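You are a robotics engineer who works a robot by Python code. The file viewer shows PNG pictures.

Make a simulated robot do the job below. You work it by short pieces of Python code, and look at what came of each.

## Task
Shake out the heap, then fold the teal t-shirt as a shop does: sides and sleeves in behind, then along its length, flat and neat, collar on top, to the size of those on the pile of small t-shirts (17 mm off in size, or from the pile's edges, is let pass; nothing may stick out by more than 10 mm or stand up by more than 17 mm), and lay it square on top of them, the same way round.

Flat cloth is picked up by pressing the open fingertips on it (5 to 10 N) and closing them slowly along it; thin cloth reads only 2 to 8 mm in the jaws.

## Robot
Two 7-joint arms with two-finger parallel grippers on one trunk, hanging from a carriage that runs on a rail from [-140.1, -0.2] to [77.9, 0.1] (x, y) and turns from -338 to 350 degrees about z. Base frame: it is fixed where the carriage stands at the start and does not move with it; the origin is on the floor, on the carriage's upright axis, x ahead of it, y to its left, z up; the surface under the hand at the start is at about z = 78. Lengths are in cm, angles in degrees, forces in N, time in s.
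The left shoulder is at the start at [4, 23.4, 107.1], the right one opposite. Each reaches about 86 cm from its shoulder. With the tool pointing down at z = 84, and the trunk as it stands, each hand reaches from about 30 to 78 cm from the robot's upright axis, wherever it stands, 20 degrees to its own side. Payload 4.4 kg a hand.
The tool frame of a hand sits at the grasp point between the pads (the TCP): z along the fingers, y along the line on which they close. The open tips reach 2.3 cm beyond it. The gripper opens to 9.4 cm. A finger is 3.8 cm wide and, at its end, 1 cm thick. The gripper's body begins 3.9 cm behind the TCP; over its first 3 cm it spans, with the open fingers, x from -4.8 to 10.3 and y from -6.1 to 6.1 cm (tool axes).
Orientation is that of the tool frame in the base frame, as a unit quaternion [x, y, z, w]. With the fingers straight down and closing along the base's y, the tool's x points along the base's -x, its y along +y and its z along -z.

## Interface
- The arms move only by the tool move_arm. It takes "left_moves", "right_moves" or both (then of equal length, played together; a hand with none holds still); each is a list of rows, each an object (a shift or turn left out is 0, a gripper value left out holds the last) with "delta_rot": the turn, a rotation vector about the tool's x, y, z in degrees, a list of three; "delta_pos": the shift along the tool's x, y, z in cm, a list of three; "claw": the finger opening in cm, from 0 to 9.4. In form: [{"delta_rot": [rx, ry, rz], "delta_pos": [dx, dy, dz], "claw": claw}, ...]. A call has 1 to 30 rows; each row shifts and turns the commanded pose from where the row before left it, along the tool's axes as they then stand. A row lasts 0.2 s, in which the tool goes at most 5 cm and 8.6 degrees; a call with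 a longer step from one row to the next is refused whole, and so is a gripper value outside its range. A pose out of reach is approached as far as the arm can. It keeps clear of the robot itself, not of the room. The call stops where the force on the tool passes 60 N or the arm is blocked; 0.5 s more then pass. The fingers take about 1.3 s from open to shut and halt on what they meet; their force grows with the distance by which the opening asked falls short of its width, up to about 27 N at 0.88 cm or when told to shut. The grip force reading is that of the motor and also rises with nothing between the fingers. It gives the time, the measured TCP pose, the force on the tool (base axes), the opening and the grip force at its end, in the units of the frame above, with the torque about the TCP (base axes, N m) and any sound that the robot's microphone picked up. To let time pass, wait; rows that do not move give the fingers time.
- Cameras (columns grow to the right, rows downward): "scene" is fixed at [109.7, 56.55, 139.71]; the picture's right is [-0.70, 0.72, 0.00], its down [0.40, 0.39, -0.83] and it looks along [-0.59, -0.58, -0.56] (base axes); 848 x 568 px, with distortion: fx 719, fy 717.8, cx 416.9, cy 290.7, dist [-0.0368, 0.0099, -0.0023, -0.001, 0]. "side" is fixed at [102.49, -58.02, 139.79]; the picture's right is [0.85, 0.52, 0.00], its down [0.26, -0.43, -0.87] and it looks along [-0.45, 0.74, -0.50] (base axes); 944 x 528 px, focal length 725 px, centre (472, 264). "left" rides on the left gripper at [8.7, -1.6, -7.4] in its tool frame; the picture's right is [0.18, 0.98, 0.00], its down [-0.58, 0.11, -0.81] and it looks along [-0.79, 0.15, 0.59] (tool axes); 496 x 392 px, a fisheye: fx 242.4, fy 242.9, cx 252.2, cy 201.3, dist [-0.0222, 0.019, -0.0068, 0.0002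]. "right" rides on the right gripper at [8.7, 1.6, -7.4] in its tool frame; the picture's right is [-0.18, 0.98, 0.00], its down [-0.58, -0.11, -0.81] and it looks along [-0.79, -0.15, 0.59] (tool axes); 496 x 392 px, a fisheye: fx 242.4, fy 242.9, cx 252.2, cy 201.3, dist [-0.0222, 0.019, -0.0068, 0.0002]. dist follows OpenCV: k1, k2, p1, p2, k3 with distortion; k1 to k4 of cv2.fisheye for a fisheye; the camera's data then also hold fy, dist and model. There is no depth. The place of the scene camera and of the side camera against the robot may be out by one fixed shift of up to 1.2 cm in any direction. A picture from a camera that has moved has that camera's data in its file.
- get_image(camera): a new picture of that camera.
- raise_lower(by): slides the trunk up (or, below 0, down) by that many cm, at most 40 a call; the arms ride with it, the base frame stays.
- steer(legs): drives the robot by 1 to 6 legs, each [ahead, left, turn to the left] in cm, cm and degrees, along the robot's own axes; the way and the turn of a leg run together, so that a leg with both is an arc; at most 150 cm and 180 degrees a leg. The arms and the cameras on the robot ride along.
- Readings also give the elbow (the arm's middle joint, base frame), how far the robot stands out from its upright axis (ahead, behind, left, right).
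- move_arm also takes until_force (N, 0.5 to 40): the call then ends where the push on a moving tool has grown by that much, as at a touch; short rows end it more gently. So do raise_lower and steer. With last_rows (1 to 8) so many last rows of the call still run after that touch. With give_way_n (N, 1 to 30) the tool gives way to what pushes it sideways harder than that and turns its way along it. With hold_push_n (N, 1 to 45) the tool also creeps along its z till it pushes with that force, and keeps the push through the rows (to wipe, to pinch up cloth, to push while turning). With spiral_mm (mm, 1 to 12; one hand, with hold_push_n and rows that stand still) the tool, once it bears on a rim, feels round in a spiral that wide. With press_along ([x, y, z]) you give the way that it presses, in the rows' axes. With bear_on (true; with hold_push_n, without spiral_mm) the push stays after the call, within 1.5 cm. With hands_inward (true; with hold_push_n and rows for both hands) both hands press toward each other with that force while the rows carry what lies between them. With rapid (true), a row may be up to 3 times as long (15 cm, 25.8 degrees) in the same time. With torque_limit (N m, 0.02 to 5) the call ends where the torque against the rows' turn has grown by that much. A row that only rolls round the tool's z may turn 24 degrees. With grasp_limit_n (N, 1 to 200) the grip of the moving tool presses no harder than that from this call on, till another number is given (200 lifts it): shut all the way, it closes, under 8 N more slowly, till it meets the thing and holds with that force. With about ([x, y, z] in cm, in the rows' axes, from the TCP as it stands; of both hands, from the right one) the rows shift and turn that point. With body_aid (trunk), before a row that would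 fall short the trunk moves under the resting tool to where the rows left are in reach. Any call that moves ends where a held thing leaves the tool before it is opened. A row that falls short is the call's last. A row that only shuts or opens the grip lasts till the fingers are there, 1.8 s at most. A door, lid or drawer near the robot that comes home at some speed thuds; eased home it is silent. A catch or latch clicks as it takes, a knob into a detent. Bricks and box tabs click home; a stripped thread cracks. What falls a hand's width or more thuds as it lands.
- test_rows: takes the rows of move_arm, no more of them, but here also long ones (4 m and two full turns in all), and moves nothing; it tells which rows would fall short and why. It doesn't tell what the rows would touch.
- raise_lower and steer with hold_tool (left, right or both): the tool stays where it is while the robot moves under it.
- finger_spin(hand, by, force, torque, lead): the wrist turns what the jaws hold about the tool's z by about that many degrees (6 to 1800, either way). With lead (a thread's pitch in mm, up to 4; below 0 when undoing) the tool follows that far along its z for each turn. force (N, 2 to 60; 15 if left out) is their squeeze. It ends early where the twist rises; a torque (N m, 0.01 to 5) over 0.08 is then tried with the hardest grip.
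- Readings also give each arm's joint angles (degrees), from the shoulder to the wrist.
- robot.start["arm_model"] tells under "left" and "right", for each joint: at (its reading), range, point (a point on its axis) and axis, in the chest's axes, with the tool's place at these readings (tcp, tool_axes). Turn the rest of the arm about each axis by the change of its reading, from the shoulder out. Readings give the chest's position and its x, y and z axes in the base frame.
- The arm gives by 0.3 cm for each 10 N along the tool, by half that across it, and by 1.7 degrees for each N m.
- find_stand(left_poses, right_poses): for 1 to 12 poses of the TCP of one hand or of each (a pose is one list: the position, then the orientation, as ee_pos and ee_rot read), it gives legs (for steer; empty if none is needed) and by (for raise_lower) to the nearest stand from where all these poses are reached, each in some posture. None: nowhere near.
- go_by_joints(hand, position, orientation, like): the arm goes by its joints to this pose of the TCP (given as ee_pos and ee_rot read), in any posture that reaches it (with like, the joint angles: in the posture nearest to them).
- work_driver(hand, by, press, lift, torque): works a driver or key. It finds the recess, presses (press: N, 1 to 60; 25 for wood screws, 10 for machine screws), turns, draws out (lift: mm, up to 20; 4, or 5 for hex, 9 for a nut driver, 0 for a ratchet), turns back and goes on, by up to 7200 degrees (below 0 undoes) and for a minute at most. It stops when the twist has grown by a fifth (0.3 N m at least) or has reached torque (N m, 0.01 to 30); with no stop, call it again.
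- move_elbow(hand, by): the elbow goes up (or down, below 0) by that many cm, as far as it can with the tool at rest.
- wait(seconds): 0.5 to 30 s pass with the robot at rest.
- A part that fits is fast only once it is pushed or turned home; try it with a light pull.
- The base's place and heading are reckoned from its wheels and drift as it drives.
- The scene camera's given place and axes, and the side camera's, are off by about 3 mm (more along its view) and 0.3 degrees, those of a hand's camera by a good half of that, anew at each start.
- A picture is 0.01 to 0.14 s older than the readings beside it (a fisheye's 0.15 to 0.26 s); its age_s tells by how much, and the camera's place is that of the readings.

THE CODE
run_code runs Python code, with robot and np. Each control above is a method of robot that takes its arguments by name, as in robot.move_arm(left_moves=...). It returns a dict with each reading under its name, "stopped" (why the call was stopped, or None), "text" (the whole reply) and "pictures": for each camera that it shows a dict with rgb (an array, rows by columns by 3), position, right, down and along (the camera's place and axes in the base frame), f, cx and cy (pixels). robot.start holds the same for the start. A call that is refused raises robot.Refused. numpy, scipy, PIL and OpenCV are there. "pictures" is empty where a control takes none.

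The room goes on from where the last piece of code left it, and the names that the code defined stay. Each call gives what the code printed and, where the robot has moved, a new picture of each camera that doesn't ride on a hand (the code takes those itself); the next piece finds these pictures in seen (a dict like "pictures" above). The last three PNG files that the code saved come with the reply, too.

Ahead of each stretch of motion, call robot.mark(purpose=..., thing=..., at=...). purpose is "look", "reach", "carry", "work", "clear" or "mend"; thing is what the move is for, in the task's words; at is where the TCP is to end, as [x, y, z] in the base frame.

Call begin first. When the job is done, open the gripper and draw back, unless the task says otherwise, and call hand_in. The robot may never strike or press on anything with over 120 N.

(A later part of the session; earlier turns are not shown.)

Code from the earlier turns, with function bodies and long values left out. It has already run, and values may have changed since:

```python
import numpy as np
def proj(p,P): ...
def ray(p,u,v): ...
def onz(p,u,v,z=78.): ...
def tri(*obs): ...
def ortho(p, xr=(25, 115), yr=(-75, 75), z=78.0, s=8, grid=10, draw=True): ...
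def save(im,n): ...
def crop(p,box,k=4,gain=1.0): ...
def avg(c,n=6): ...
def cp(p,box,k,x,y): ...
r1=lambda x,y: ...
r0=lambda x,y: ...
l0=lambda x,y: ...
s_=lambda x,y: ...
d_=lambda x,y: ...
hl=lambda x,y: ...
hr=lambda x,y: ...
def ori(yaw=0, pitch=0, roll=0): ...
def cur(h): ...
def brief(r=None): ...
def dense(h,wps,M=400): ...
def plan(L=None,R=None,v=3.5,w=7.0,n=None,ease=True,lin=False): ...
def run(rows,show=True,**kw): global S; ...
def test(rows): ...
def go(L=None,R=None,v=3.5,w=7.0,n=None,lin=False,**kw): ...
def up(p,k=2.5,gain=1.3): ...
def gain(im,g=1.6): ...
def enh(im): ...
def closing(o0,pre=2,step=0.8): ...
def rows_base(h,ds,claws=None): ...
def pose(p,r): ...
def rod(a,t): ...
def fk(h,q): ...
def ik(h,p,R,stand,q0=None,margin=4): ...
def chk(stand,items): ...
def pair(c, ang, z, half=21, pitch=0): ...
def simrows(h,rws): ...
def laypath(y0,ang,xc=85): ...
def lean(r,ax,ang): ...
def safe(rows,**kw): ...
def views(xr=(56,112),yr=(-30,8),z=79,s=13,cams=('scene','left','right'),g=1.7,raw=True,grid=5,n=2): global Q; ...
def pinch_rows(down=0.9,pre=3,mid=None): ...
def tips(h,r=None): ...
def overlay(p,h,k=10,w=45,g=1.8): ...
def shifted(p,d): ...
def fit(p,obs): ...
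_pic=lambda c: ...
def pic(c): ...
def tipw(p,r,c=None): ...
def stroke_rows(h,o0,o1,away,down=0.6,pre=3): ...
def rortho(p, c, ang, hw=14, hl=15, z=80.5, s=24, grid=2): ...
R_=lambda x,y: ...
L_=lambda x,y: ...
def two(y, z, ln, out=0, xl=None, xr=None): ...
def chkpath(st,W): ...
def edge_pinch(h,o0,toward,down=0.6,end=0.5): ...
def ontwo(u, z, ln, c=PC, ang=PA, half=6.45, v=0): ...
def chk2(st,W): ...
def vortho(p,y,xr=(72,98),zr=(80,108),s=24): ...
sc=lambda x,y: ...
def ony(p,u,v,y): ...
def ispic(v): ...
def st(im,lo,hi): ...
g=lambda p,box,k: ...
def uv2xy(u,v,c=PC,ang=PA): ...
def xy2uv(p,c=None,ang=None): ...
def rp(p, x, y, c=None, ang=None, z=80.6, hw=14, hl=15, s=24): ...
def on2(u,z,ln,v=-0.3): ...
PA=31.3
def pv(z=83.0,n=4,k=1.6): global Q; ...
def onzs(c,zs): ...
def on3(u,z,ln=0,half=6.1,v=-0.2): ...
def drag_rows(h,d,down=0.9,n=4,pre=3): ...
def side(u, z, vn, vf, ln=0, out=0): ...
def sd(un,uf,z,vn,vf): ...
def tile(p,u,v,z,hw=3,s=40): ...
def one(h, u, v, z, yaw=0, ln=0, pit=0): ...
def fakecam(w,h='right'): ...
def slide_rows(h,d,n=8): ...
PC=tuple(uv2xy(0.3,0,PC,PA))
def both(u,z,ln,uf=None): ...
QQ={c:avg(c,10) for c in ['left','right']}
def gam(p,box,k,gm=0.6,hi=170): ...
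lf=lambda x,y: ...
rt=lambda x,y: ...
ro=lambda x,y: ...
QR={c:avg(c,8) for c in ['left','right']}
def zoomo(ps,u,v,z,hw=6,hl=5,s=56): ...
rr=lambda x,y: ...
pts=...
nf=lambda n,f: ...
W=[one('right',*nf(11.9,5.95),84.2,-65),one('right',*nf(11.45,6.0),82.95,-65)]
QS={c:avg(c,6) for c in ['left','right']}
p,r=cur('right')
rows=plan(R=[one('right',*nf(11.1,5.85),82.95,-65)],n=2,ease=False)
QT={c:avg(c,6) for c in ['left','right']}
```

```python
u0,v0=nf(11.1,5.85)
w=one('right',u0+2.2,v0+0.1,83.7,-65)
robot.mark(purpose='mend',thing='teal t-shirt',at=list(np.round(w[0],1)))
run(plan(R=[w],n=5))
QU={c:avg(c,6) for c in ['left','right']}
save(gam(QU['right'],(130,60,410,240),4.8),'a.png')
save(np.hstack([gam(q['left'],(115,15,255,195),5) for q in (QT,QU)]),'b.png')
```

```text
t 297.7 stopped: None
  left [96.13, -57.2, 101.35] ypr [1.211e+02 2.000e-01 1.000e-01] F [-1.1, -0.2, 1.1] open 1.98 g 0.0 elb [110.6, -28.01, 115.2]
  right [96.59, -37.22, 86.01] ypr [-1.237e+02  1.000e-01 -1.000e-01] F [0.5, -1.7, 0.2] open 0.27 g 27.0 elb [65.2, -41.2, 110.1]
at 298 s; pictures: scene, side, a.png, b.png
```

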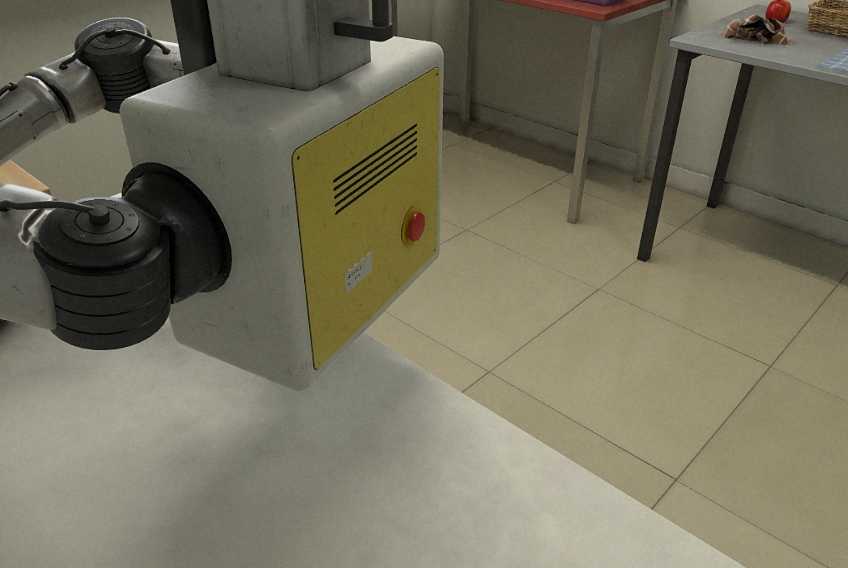

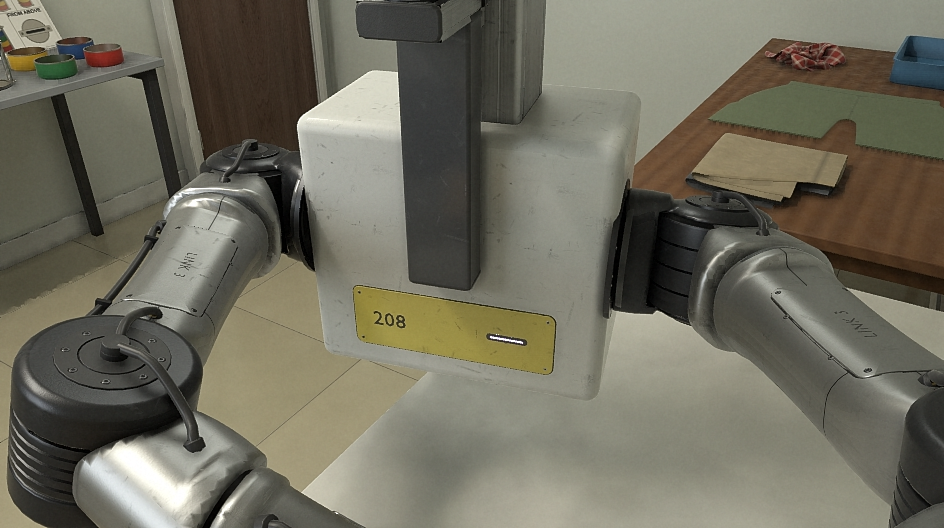

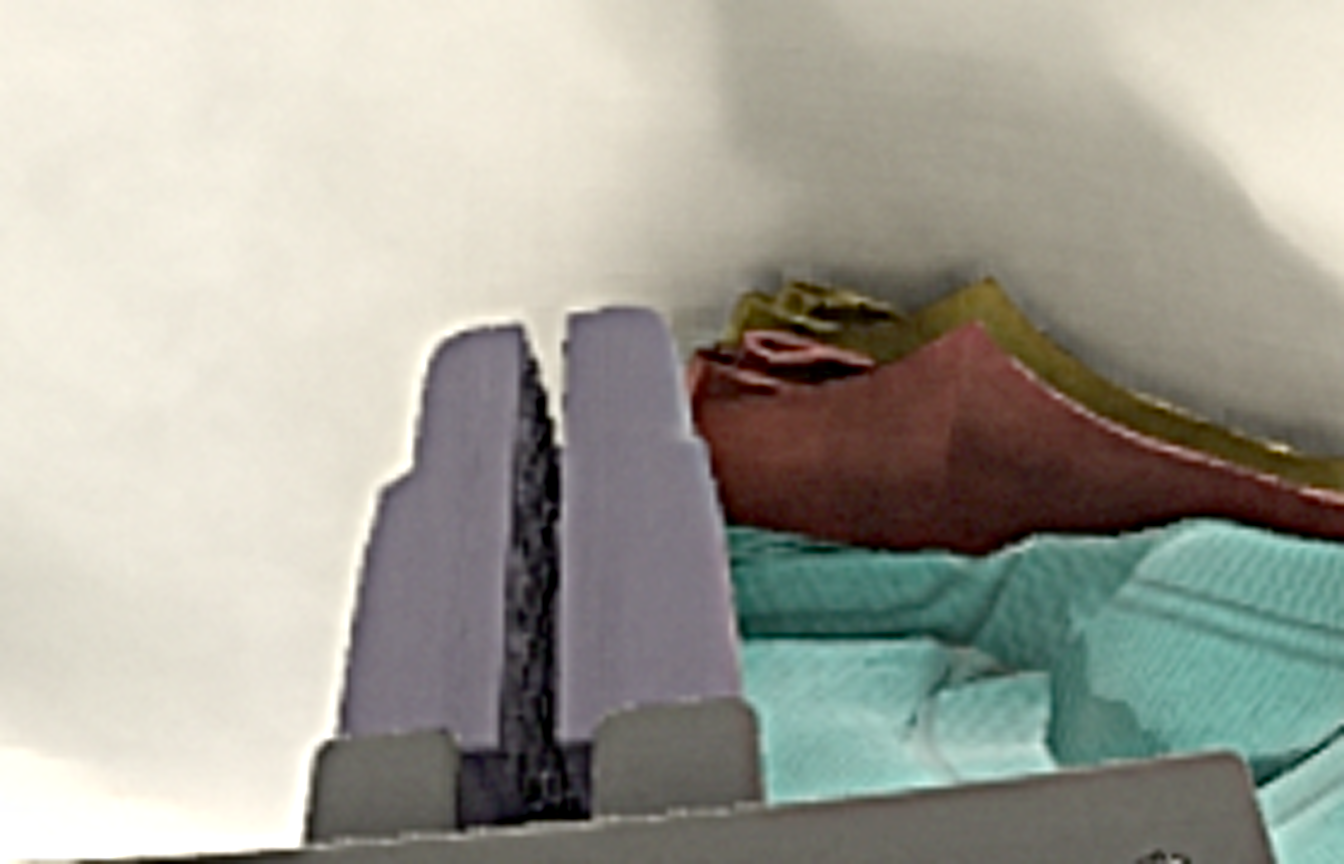

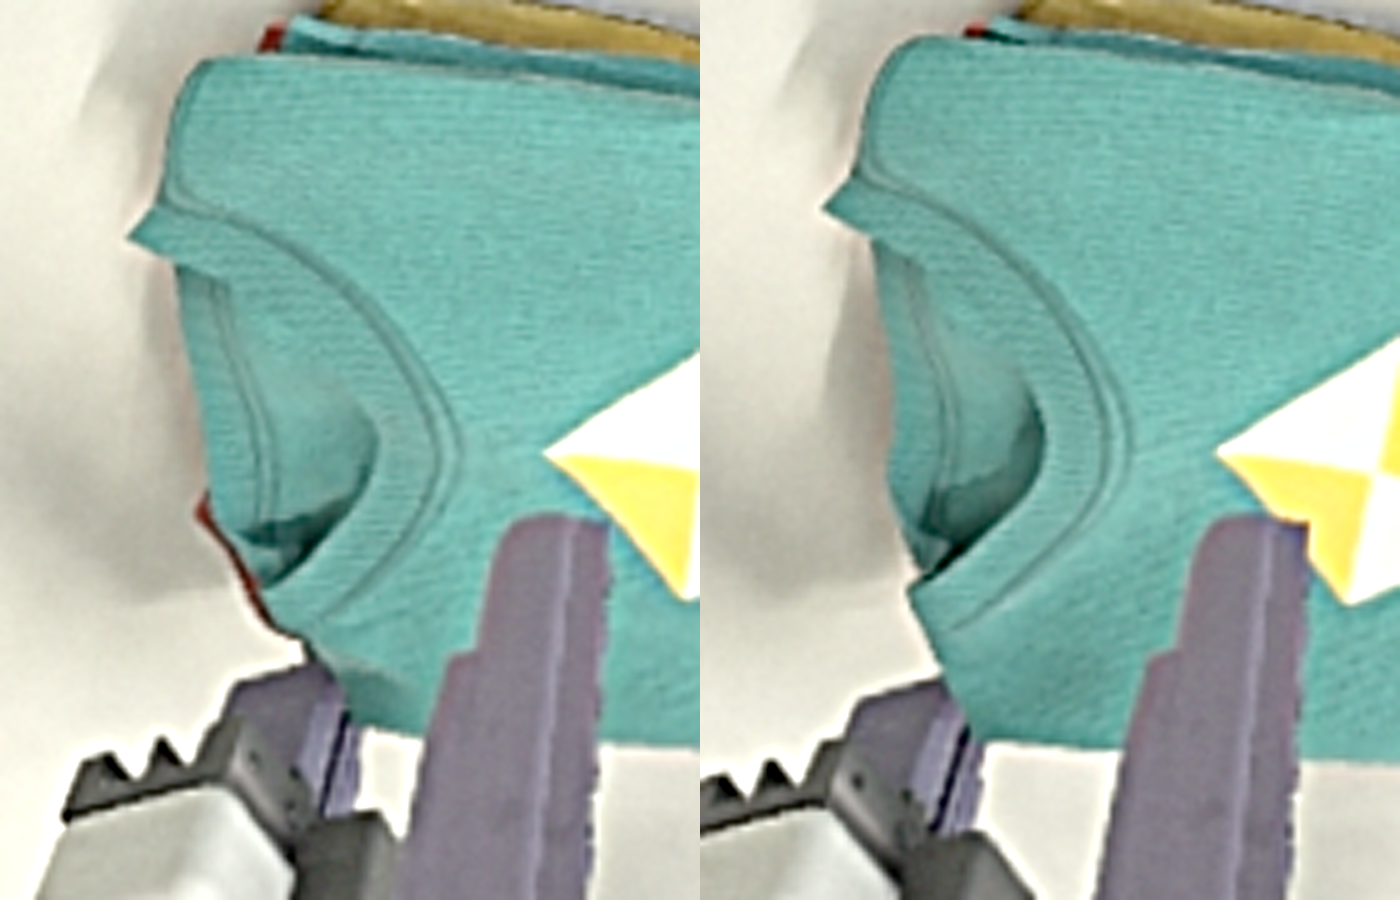

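```python
save(np.hstack([rortho(q['left'],PC,PA,z=84.2) for q in (QQ,QU)]),'a.png')
save(gam(QU['right'],(200,40,496,260),4.6),'b.png')
```

```text
at 298 s; pictures: a.png, b.png
```

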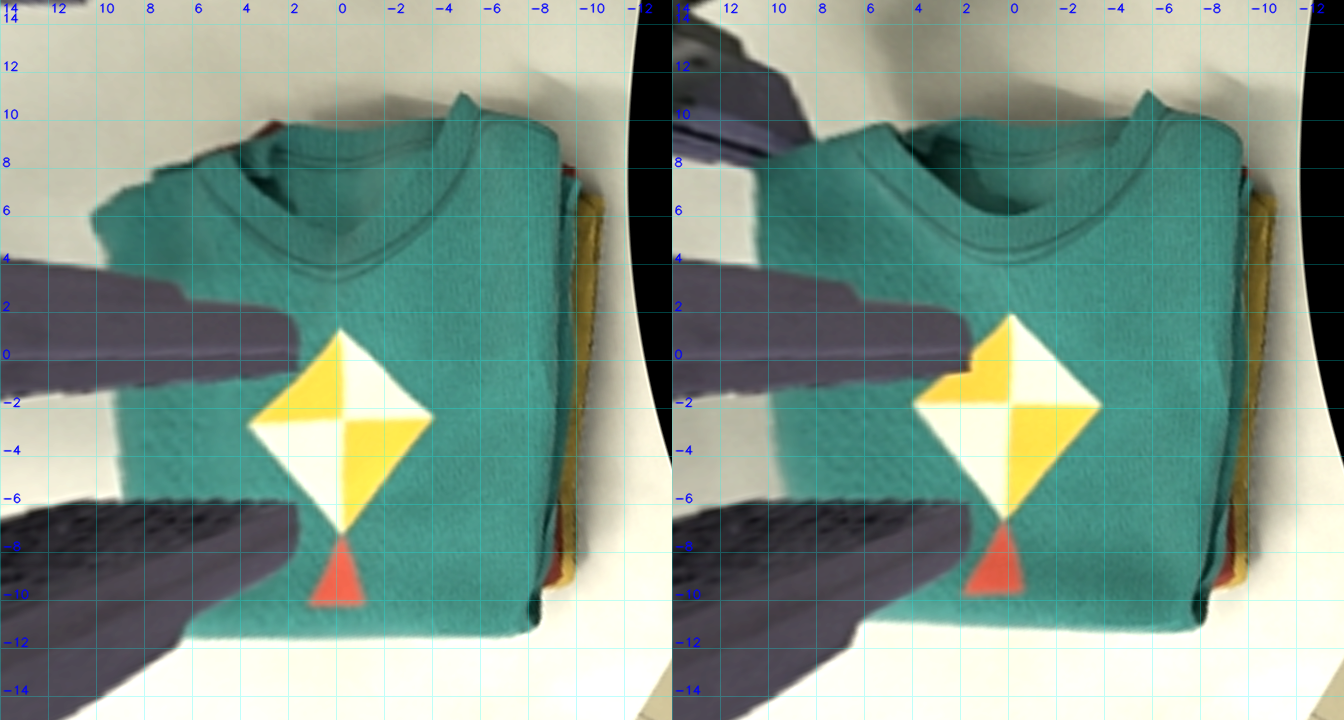

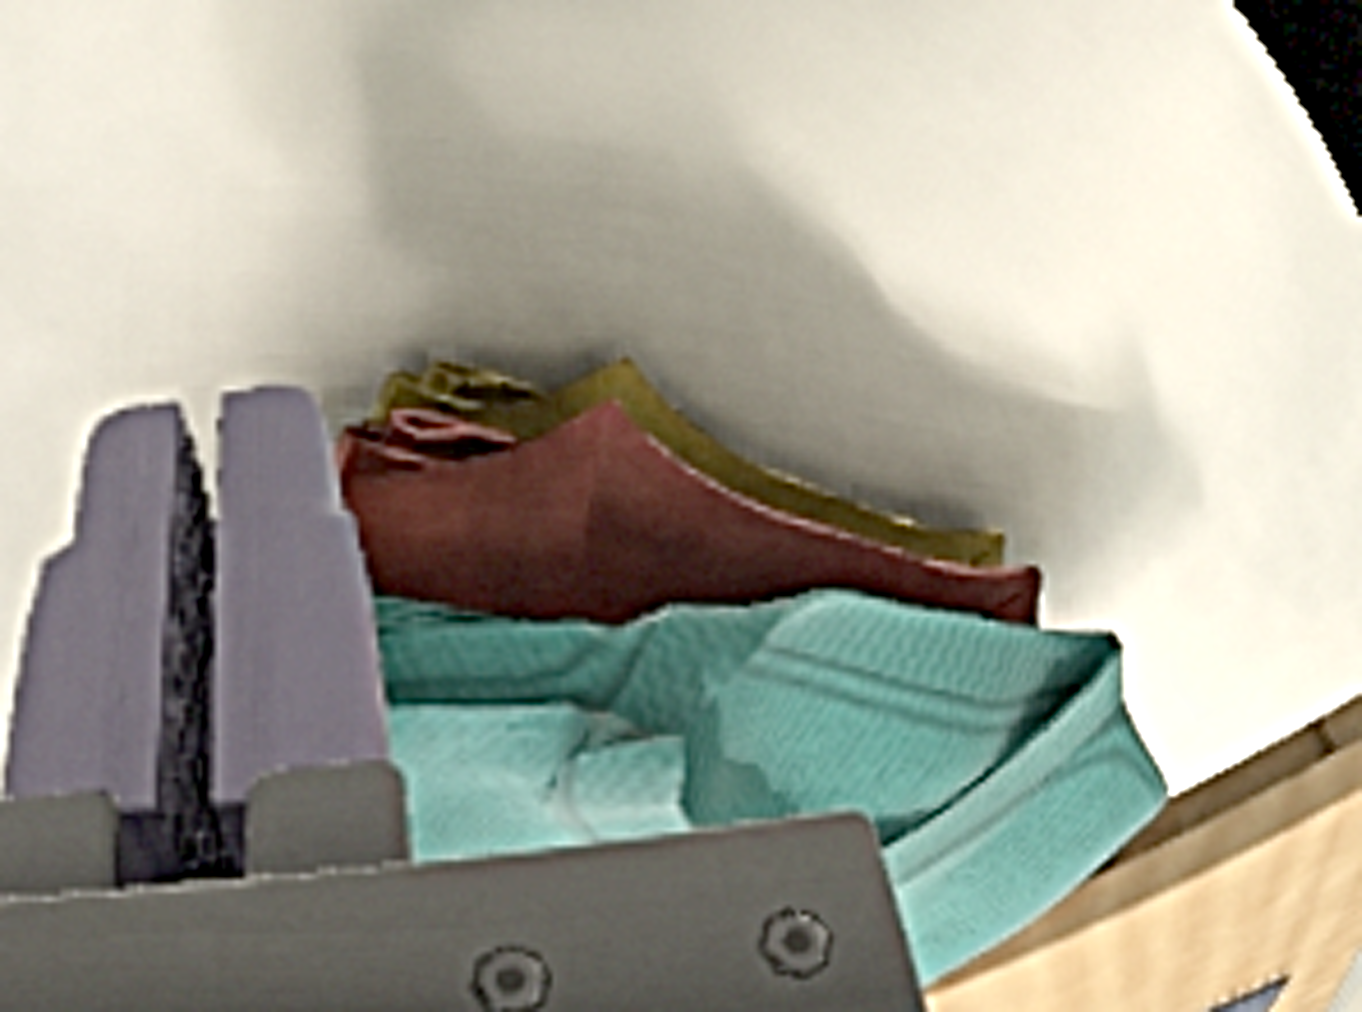

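```python
w=one('right',u0+2.45,v0-0.35,83.1,-65)
robot.mark(purpose='mend',thing='teal t-shirt',at=list(np.round(w[0],1)))
rows=plan(R=[w],n=3);rows['right_moves']+=[{'claw':1.3},{},{}]
run(rows,show=False)
W=[one('right',u0+3.9,v0+0.3,83.9,-65),one('right',12.5,9.5,88,-40)+(0.0,),one('right',12.3,6.8,90,0)]
robot.mark(purpose='reach',thing='teal t-shirt',at=list(np.round(W[-1][0],1)))
rows=plan(R=W,v=1.6,w=7.5);print(len(rows['right_moves']))
safe(rows)
QV={c:avg(c,8) for c in ['left','right']}
save(gam(QV['right'],(95,55,275,215),7),'a.png')
save(np.hstack([rortho(QV[c],PC,PA,z=84.2) for c in ('left','right')]),'b.png')
save(gam(QV['left'],(115,15,255,195),6),'c.png')
```

```text
12
t 302.2 stopped: None
  left [96.14, -57.19, 101.36] ypr [1.211e+02 2.000e-01 1.000e-01] F [-1.1, -0.3, 1.1] open 1.98 g 0.0 elb [110.6, -28.01, 115.2]
  right [100.5, -38.8, 92.38] ypr [-58.5  -0.2  -0.1] F [0.3, 0.2, -0.2] open 0.0 g 21.3 elb [68.0, -39.1, 111.2]
at 302 s; pictures: scene, side, a.png, b.png, c.png
```

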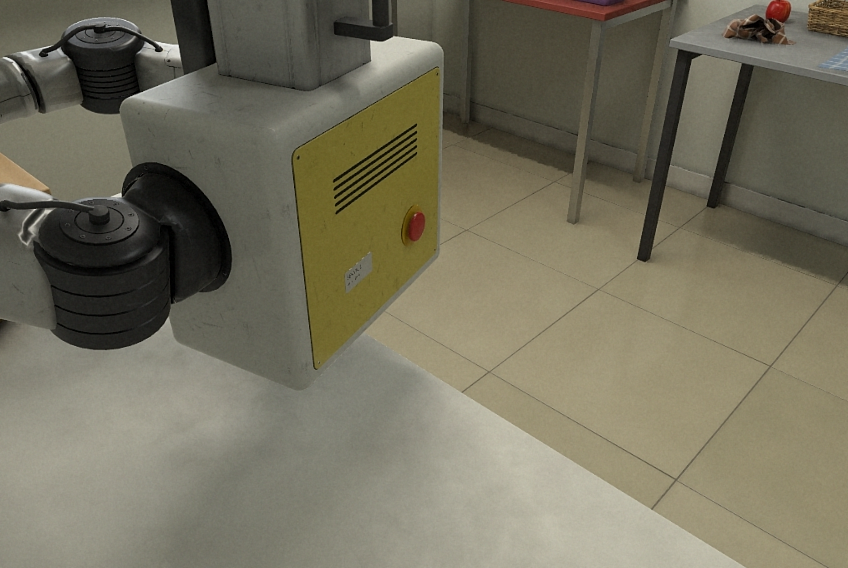

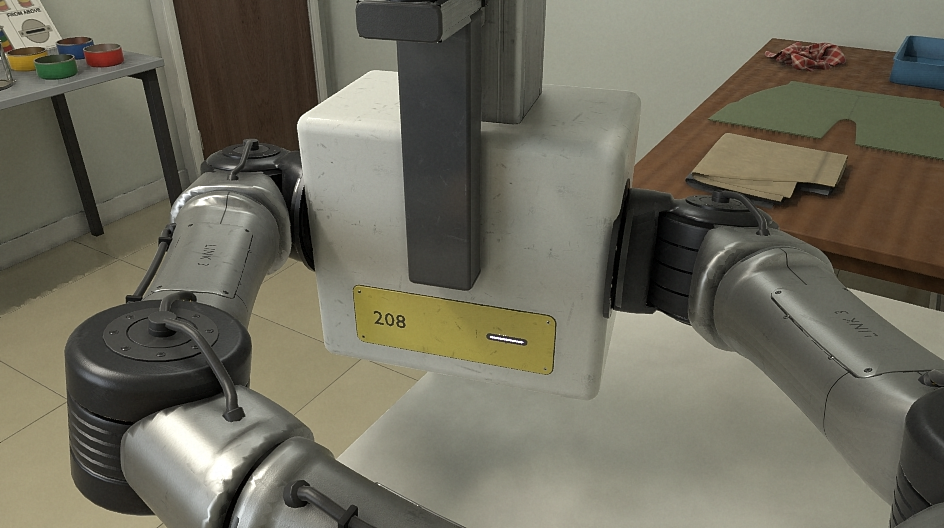

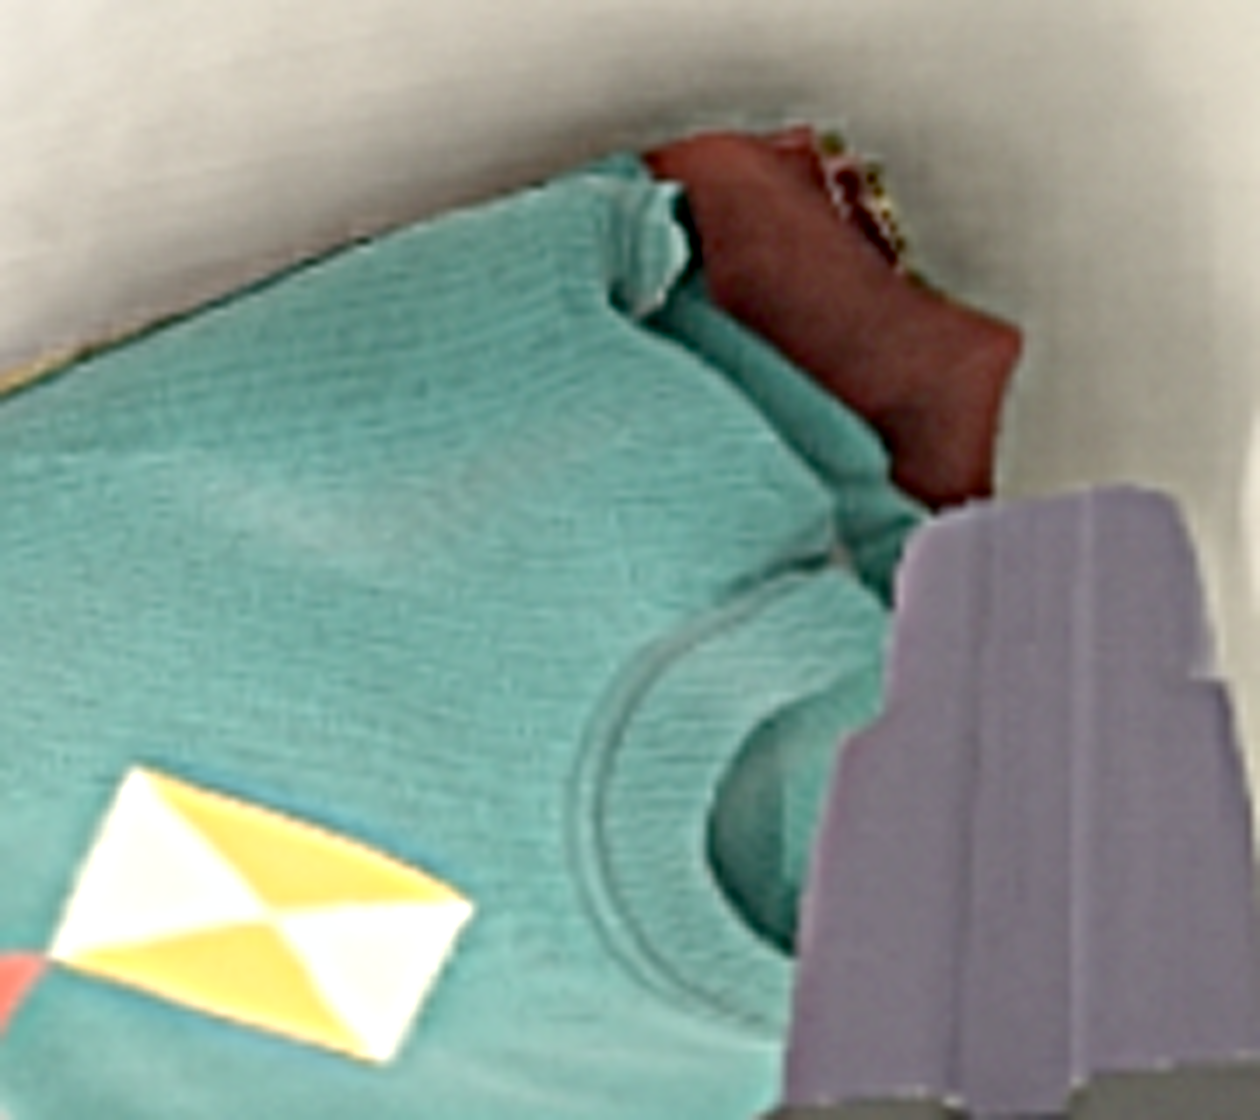

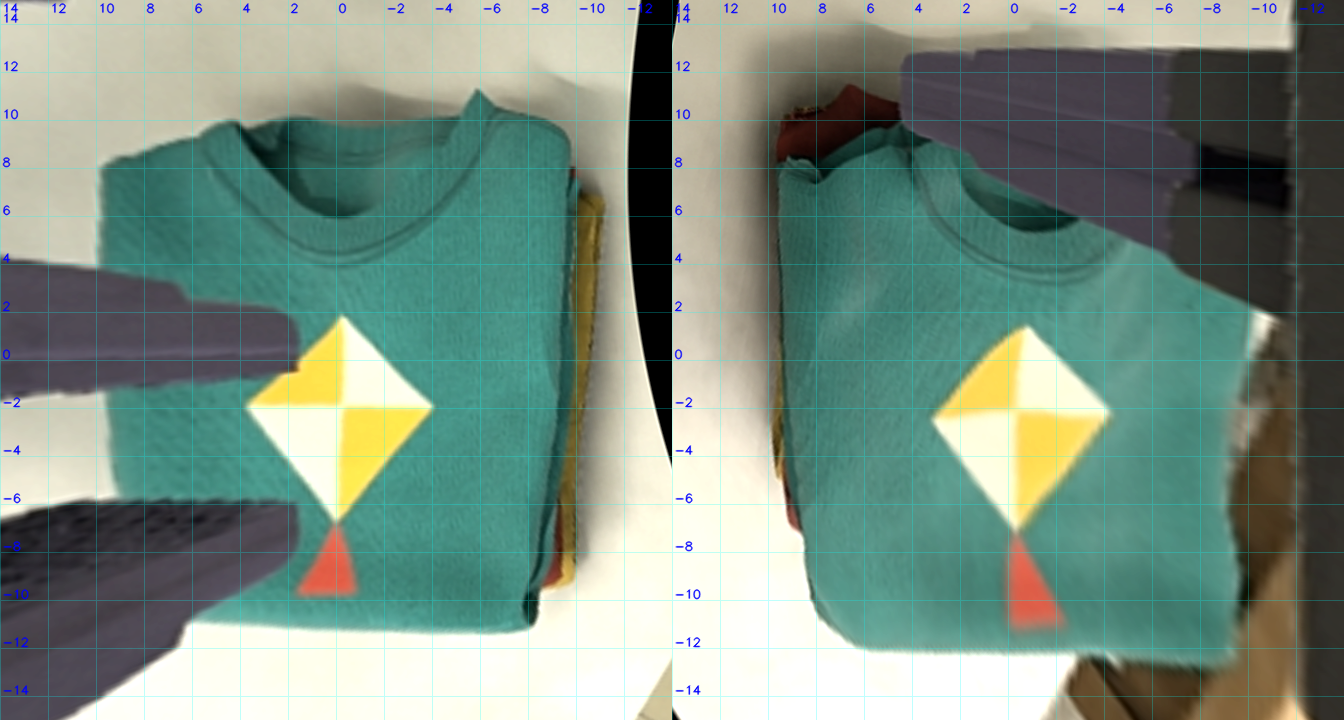

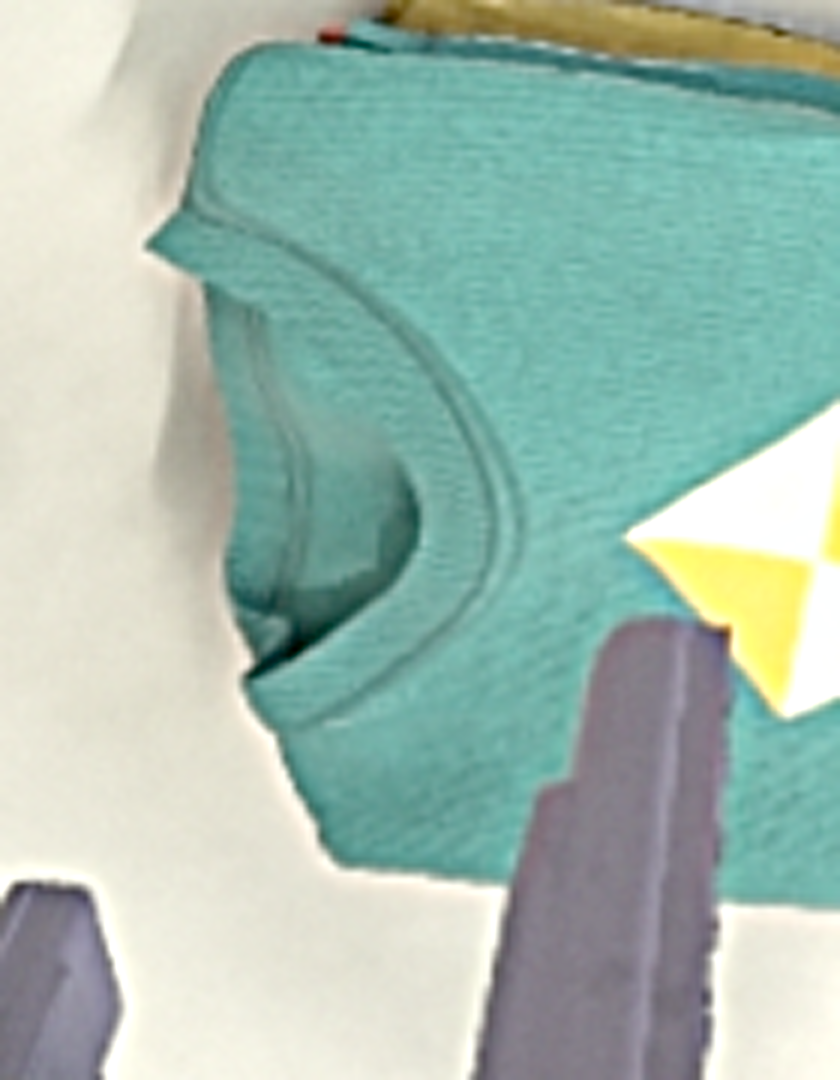

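```python
lf=lambda x,y:cp(QV['left'],(115,15),6,x,y); rt=lambda x,y:cp(QV['right'],(95,55),7,x,y)
pts={'F neck out':[lf(277,732),rt(835,548)],'kite top':[lf(624,540),rt(476,906)],'apex':[lf(522,530),rt(572,860)],'in apex':[lf(420,530),rt(708,850)],'corner':[lf(340,864),rt(680,188)],'kite c':[lf(818,562),rt(268,916)],'kite near':[lf(790,720),rt(137,765)]}
for k,v in pts.items(): 
    t=tri(*v);print(k,xy2uv(t[0]).tolist(),t[1])
print('peak',onzs(lf(145,246),(83,83.4,83.8)),'base',onzs(lf(186,203),(83.4,83.8)),'sh',onzs(lf(255,45),(83.6,84.2)))
print('F in',onzs(lf(243,680),(84.7,85.2,85.7)))
```

```text
F neck out [8.99, 4.87, 85.08] [0.07, 0.07]
kite top [1.83, -0.42, 84.62] [0.01, 0.01]
apex [3.69, -0.13, 84.34] [0.19, 0.19]
in apex [5.75, -0.12, 84.56] [0.1, 0.1]
corner [8.23, 9.3, 84.37] [0.35, 0.35]
kite c [-1.99, -0.26, 84.28] [0.07, 0.07]
kite near [-2.03, 3.5, 84.58] [0.0, 0.0]
peak [[11.78, -5.42, 83.0], [11.61, -5.58, 83.4], [11.43, -5.73, 83.8]] base [[10.74, -6.46, 83.4], [10.58, -6.6, 83.8]] sh [[9.34, -9.6, 83.6], [9.14, -9.73, 84.2]]
F in [[9.73, 3.83, 84.7], [9.54, 3.44, 85.2], [9.36, 3.04, 85.7]]
at 302 s; pictures: none, as the robot has not moved
```

```python
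WL=[one('left',9.5,-6.6,93,0,8)+(0.0,),one('left',13.6,-6.2,87,0,15),one('left',13.4,-6.1,83.15,0,15)]
WR=[one('right',11.2,6.5,89),one('right',9.2,5.7,87),one('right',8.6,5.5,85.3)]
rows=plan(L=WL,R=WR,v=2.4,w=4);print(len(rows['left_moves']))
robot.mark(purpose='reach',thing='teal t-shirt',at=list(np.round(WL[-1][0],1)))
if safe(rows):
    robot.mark(purpose='work',thing='teal t-shirt',at=list(np.round(WR[-1][0]-[0,0,2.2],1)))
    run({'right_moves':[{'delta_pos':[0,0,.6]}]*3+[{}]*5},hold_push_n=9,bear_on=True)
    QW={c:avg(c,6) for c in ['left','right']}
    save(np.hstack([gam(QW['left'],(150,60,420,260),2.8),gam(QW['right'],(150,60,420,260),2.8)]),'a.png')
    for h in('left','right'):
        p,r=cur(h);print(h,xy2uv(p+r.apply([0,0,2.3])))
    print(robot.test_rows(**plan(L=[one('left',12.7,-6.1,83.15,0,15),one('left',11.0,-6.1,82.65,0,15)],v=.6))['text'])
```

```text
12
t 305.0 stopped: None
  left [107.61, -49.52, 85.34] ypr [ 1.213e+02  1.000e-01 -1.510e+01] F [-0.5, 0.9, 1.1] open 0.0 g 21.4 elb [117.6, -23.0, 109.0]
  right [97.94, -41.85, 87.51] ypr [-58.7   0.3   0. ] F [0.6, 0.0, -0.3] open 0.0 g 21.1 elb [65.6, -41.0, 108.9]
t 306.8 stopped: None
  left [107.65, -49.58, 85.41] ypr [ 1.213e+02 -1.000e-01 -1.500e+01] F [-0.8, 0.2, 1.1] open 0.0 g 21.0 elb [117.6, -23.0, 109.0]
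  right [98.05, -41.81, 85.29] ypr [-58.7   0.1   0.1] F [0.1, -0.5, 8.2] open 0.0 g 20.9 elb [65.9, -40.9, 107.4]
left [13.43 -6.16 83.19]
right [ 8.67  5.47 82.99]
every row is in reach
at 307 s; pictures: scene, side, a.png
```

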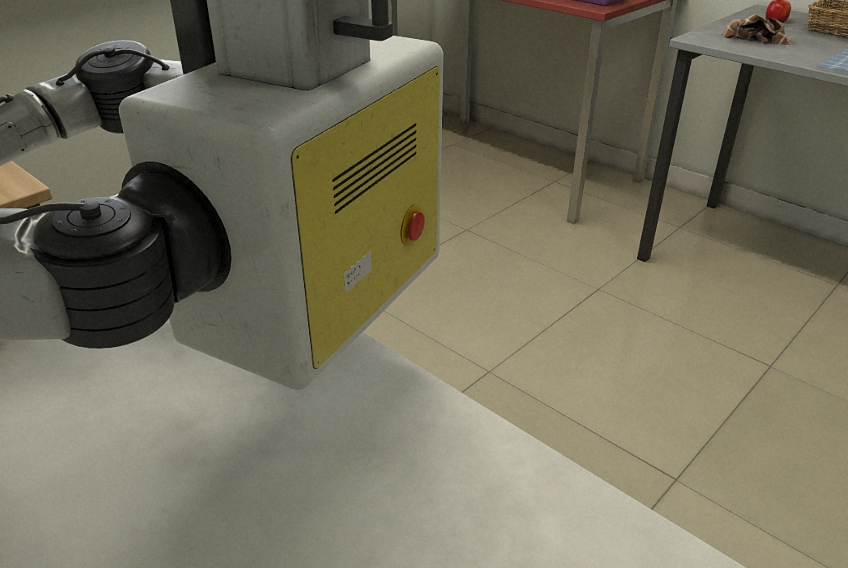

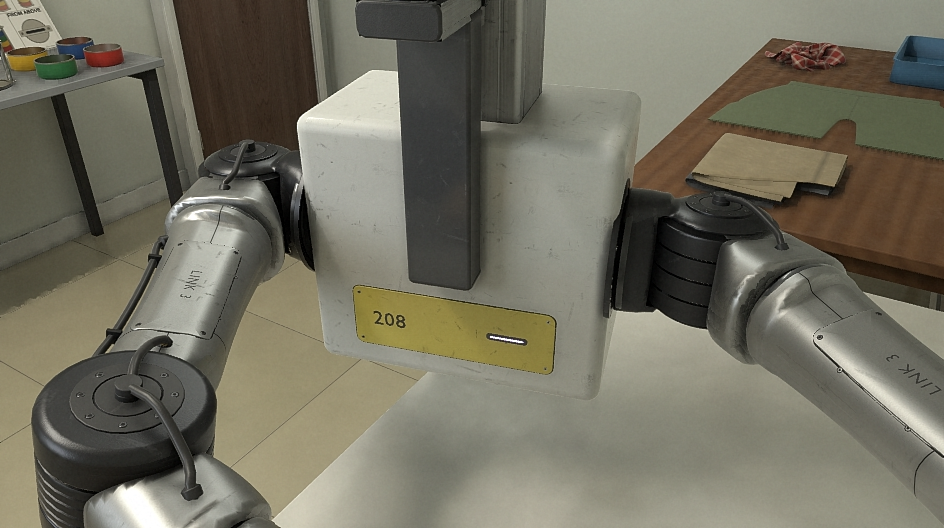

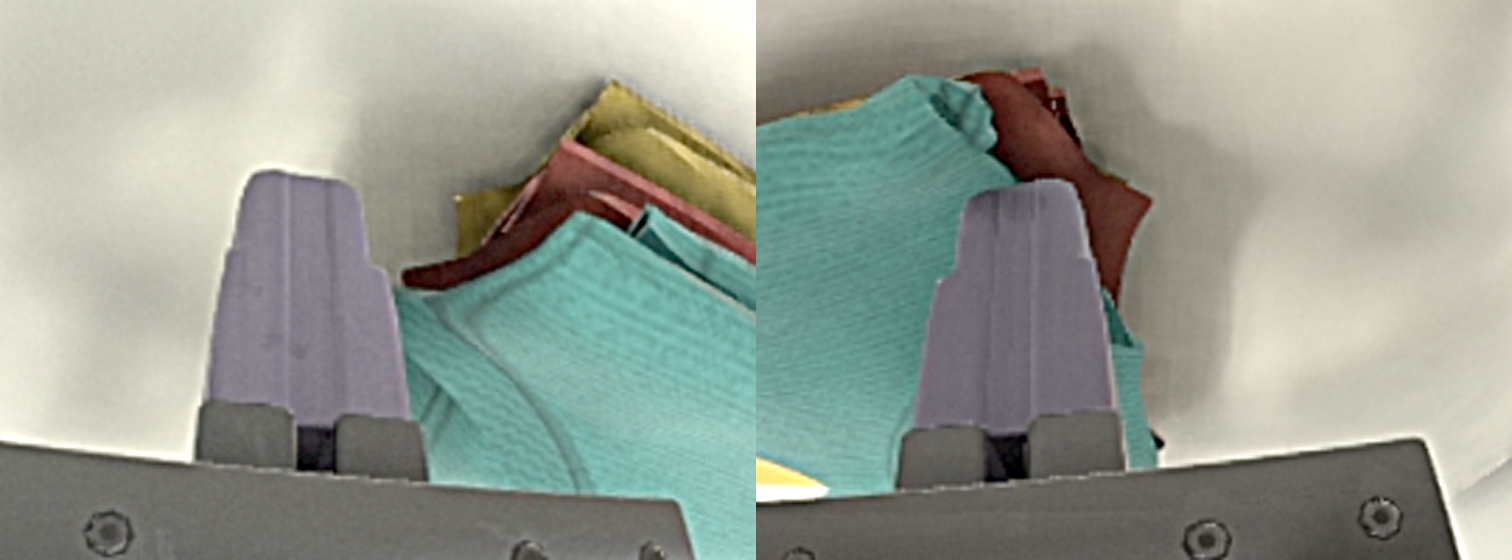

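```python
w=one('left',10.9,-6.1,82.65,0,15)
robot.mark(purpose='work',thing='teal t-shirt',at=list(np.round(w[0],1)))
rows=plan(L=[one('left',12.6,-6.1,83.15,0,15),w],v=.5);rows['left_moves']+=[{},{}]
run(rows,until_force=7)
p,r=cur('left');print(xy2uv(p+r.apply([0,0,2.3])))
QX={c:avg(c,4) for c in ['left']}
robot.mark(purpose='clear',thing='teal t-shirt',at=list(np.round(one('left',14,-7.5,85,0,10)[0],1)))
run(plan(L=[one('left',12.8,-6.3,82.9,0,15),one('left',14.2,-7.5,85,0,10)],v=1.0),show=False)
QY={c:avg(c,6) for c in ['left']}
save(np.hstack([gam(q['left'],(220,70,420,240),3.6) for q in (QX,QY)]),'a.png')
save(zoomo([QW['left'],QY['left']],9,-5,83.6),'b.png')
```

```text
t 308.8 stopped: None
  left [105.52, -50.83, 84.83] ypr [ 1.213e+02 -1.000e-01 -1.500e+01] F [-0.2, 2.8, 2.2] open 0.0 g 21.4 elb [116.1, -24.6, 108.5]
  right [98.06, -41.81, 85.29] ypr [-58.7   0.3   0. ] F [0.5, -0.5, 8.1] open 0.0 g 21.0 elb [65.9, -40.9, 107.4]
[10.96 -6.12 82.61]
at 311 s; pictures: scene, side, a.png, b.png
```

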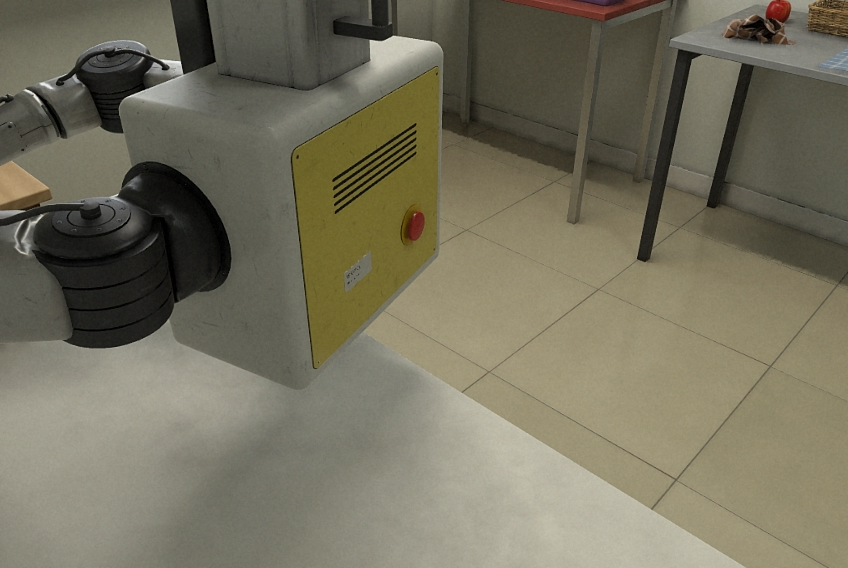

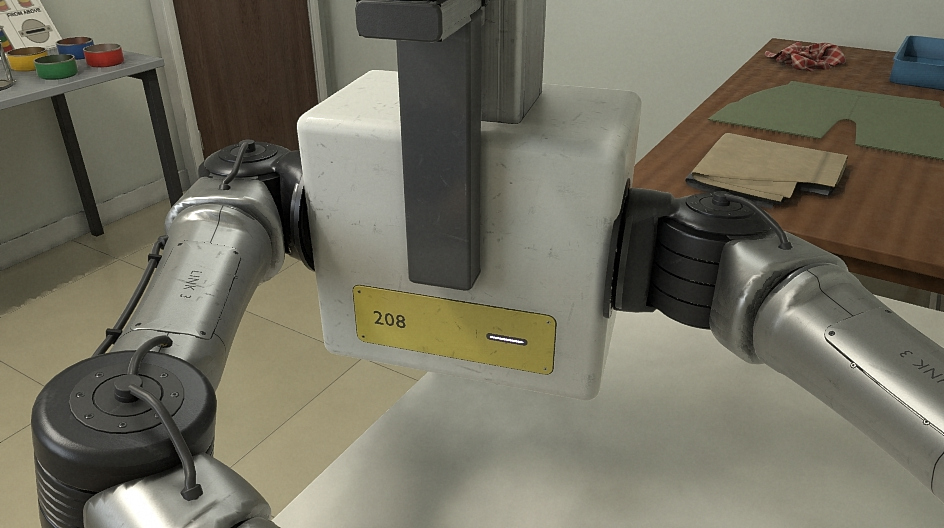

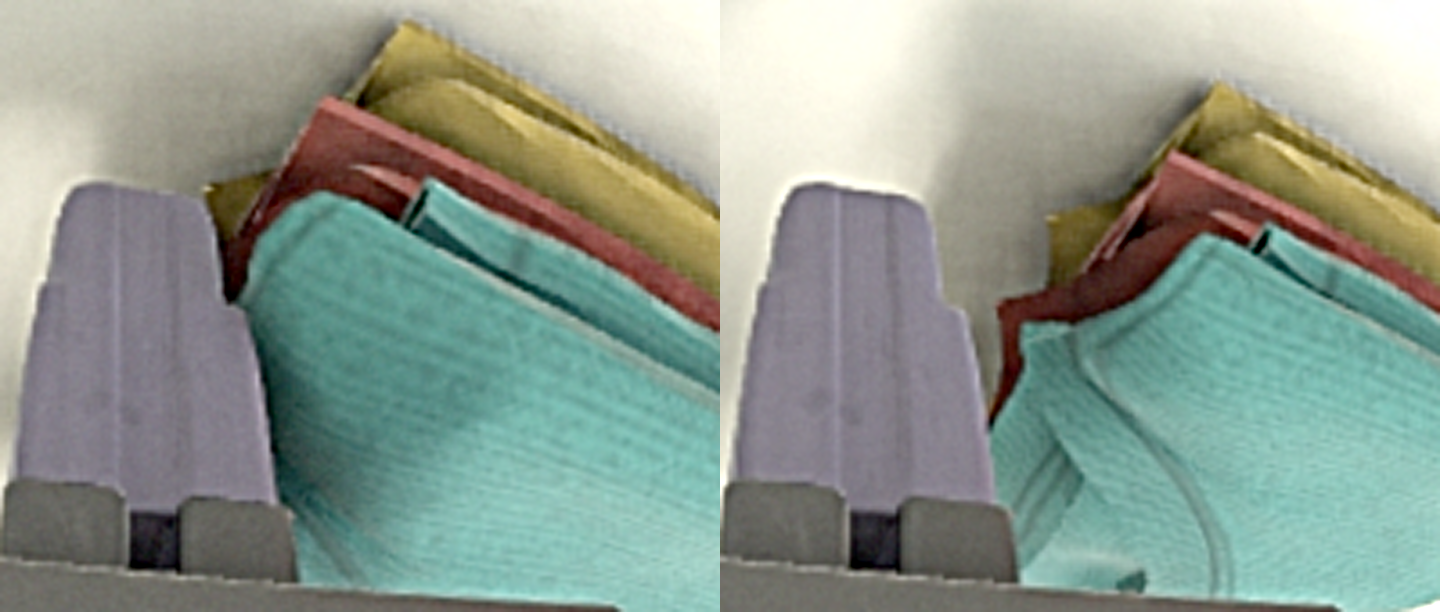

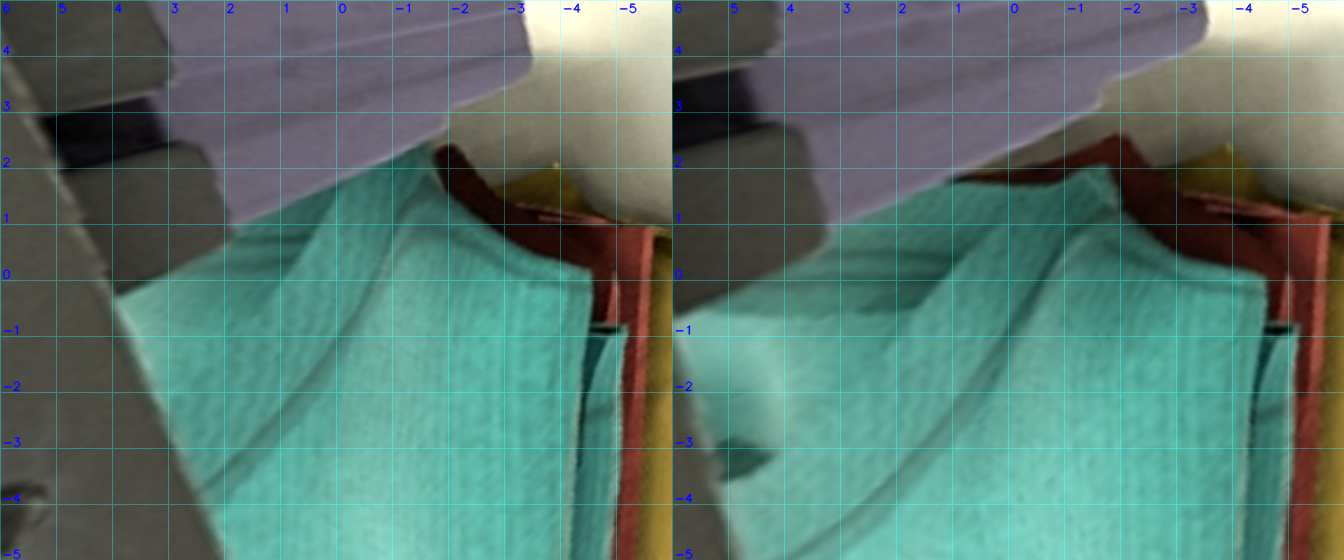

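```python
WL=[one('left',13.2,-10.5,86,0,6),one('left',9.5,-12.8,86.5,0,2)+(3.5,),one('left',5.6,-12.7,85.5),one('left',5.6,-12.5,82.35)]
WR=[one('right',8.6,5.7,86.6),one('right',7,9.8,88)+(3.5,),one('right',5.1,12.8,86),one('right',5.0,12.7,82.35)]
rows=plan(L=WL,R=WR,v=1.8,w=4);print(len(rows['left_moves']))
robot.mark(purpose='reach',thing='teal t-shirt',at=list(np.round(WR[-1][0],1)))
if safe(rows):
    QE2={c:avg(c,4) for c in ['left','right']}
    w=one('left',5.6,-10.55,82.35),one('right',5.0,10.55,82.35)
    robot.mark(purpose='work',thing='teal t-shirt',at=list(np.round(w[1][0],1)))
    rows=plan(L=[w[0]],R=[w[1]],n=4)
    run(rows,until_force=8)
    for h in('left','right'): print(h,xy2uv(cur(h)[0]-[0,0,2.3]))
    QF2={c:avg(c,4) for c in ['left','right']}
    save(np.vstack([np.hstack([up(q['left'],1.6,1.7)[100:440],up(q['right'],1.6,1.7)[100:440]]) for q in (QE2,QF2)]),'a.png')
```

```text
11
t 314.4 stopped: None
  left [104.86, -58.74, 84.69] ypr [ 1.213e+02  3.000e-01 -1.000e-01] F [-1.8, 0.6, 0.9] open 3.51 g 0.0 elb [112.7, -27.5, 106.3]
  right [91.06, -37.5, 84.19] ypr [-58.7   0.3   0. ] F [0.6, -0.3, 0.4] open 3.51 g 0.0 elb [60.0, -44.2, 108.2]
t 315.8 stopped: None
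  left [103.72, -57.08, 84.68] ypr [121.2  -0.3  -0.2] F [0.1, -0.3, 2.1] open 3.51 g 0.0 elb [113.9, -26.5, 106.5]
  right [92.32, -39.41, 84.67] ypr [-58.7  -0.4  -0.1] F [0.0, -0.1, -0.5] open 3.51 g 0.1 elb [60.8, -43.8, 108.0]
left [  5.58 -10.52  82.38]
right [ 5.02 10.5  82.37]
at 316 s; pictures: scene, side, a.png
```

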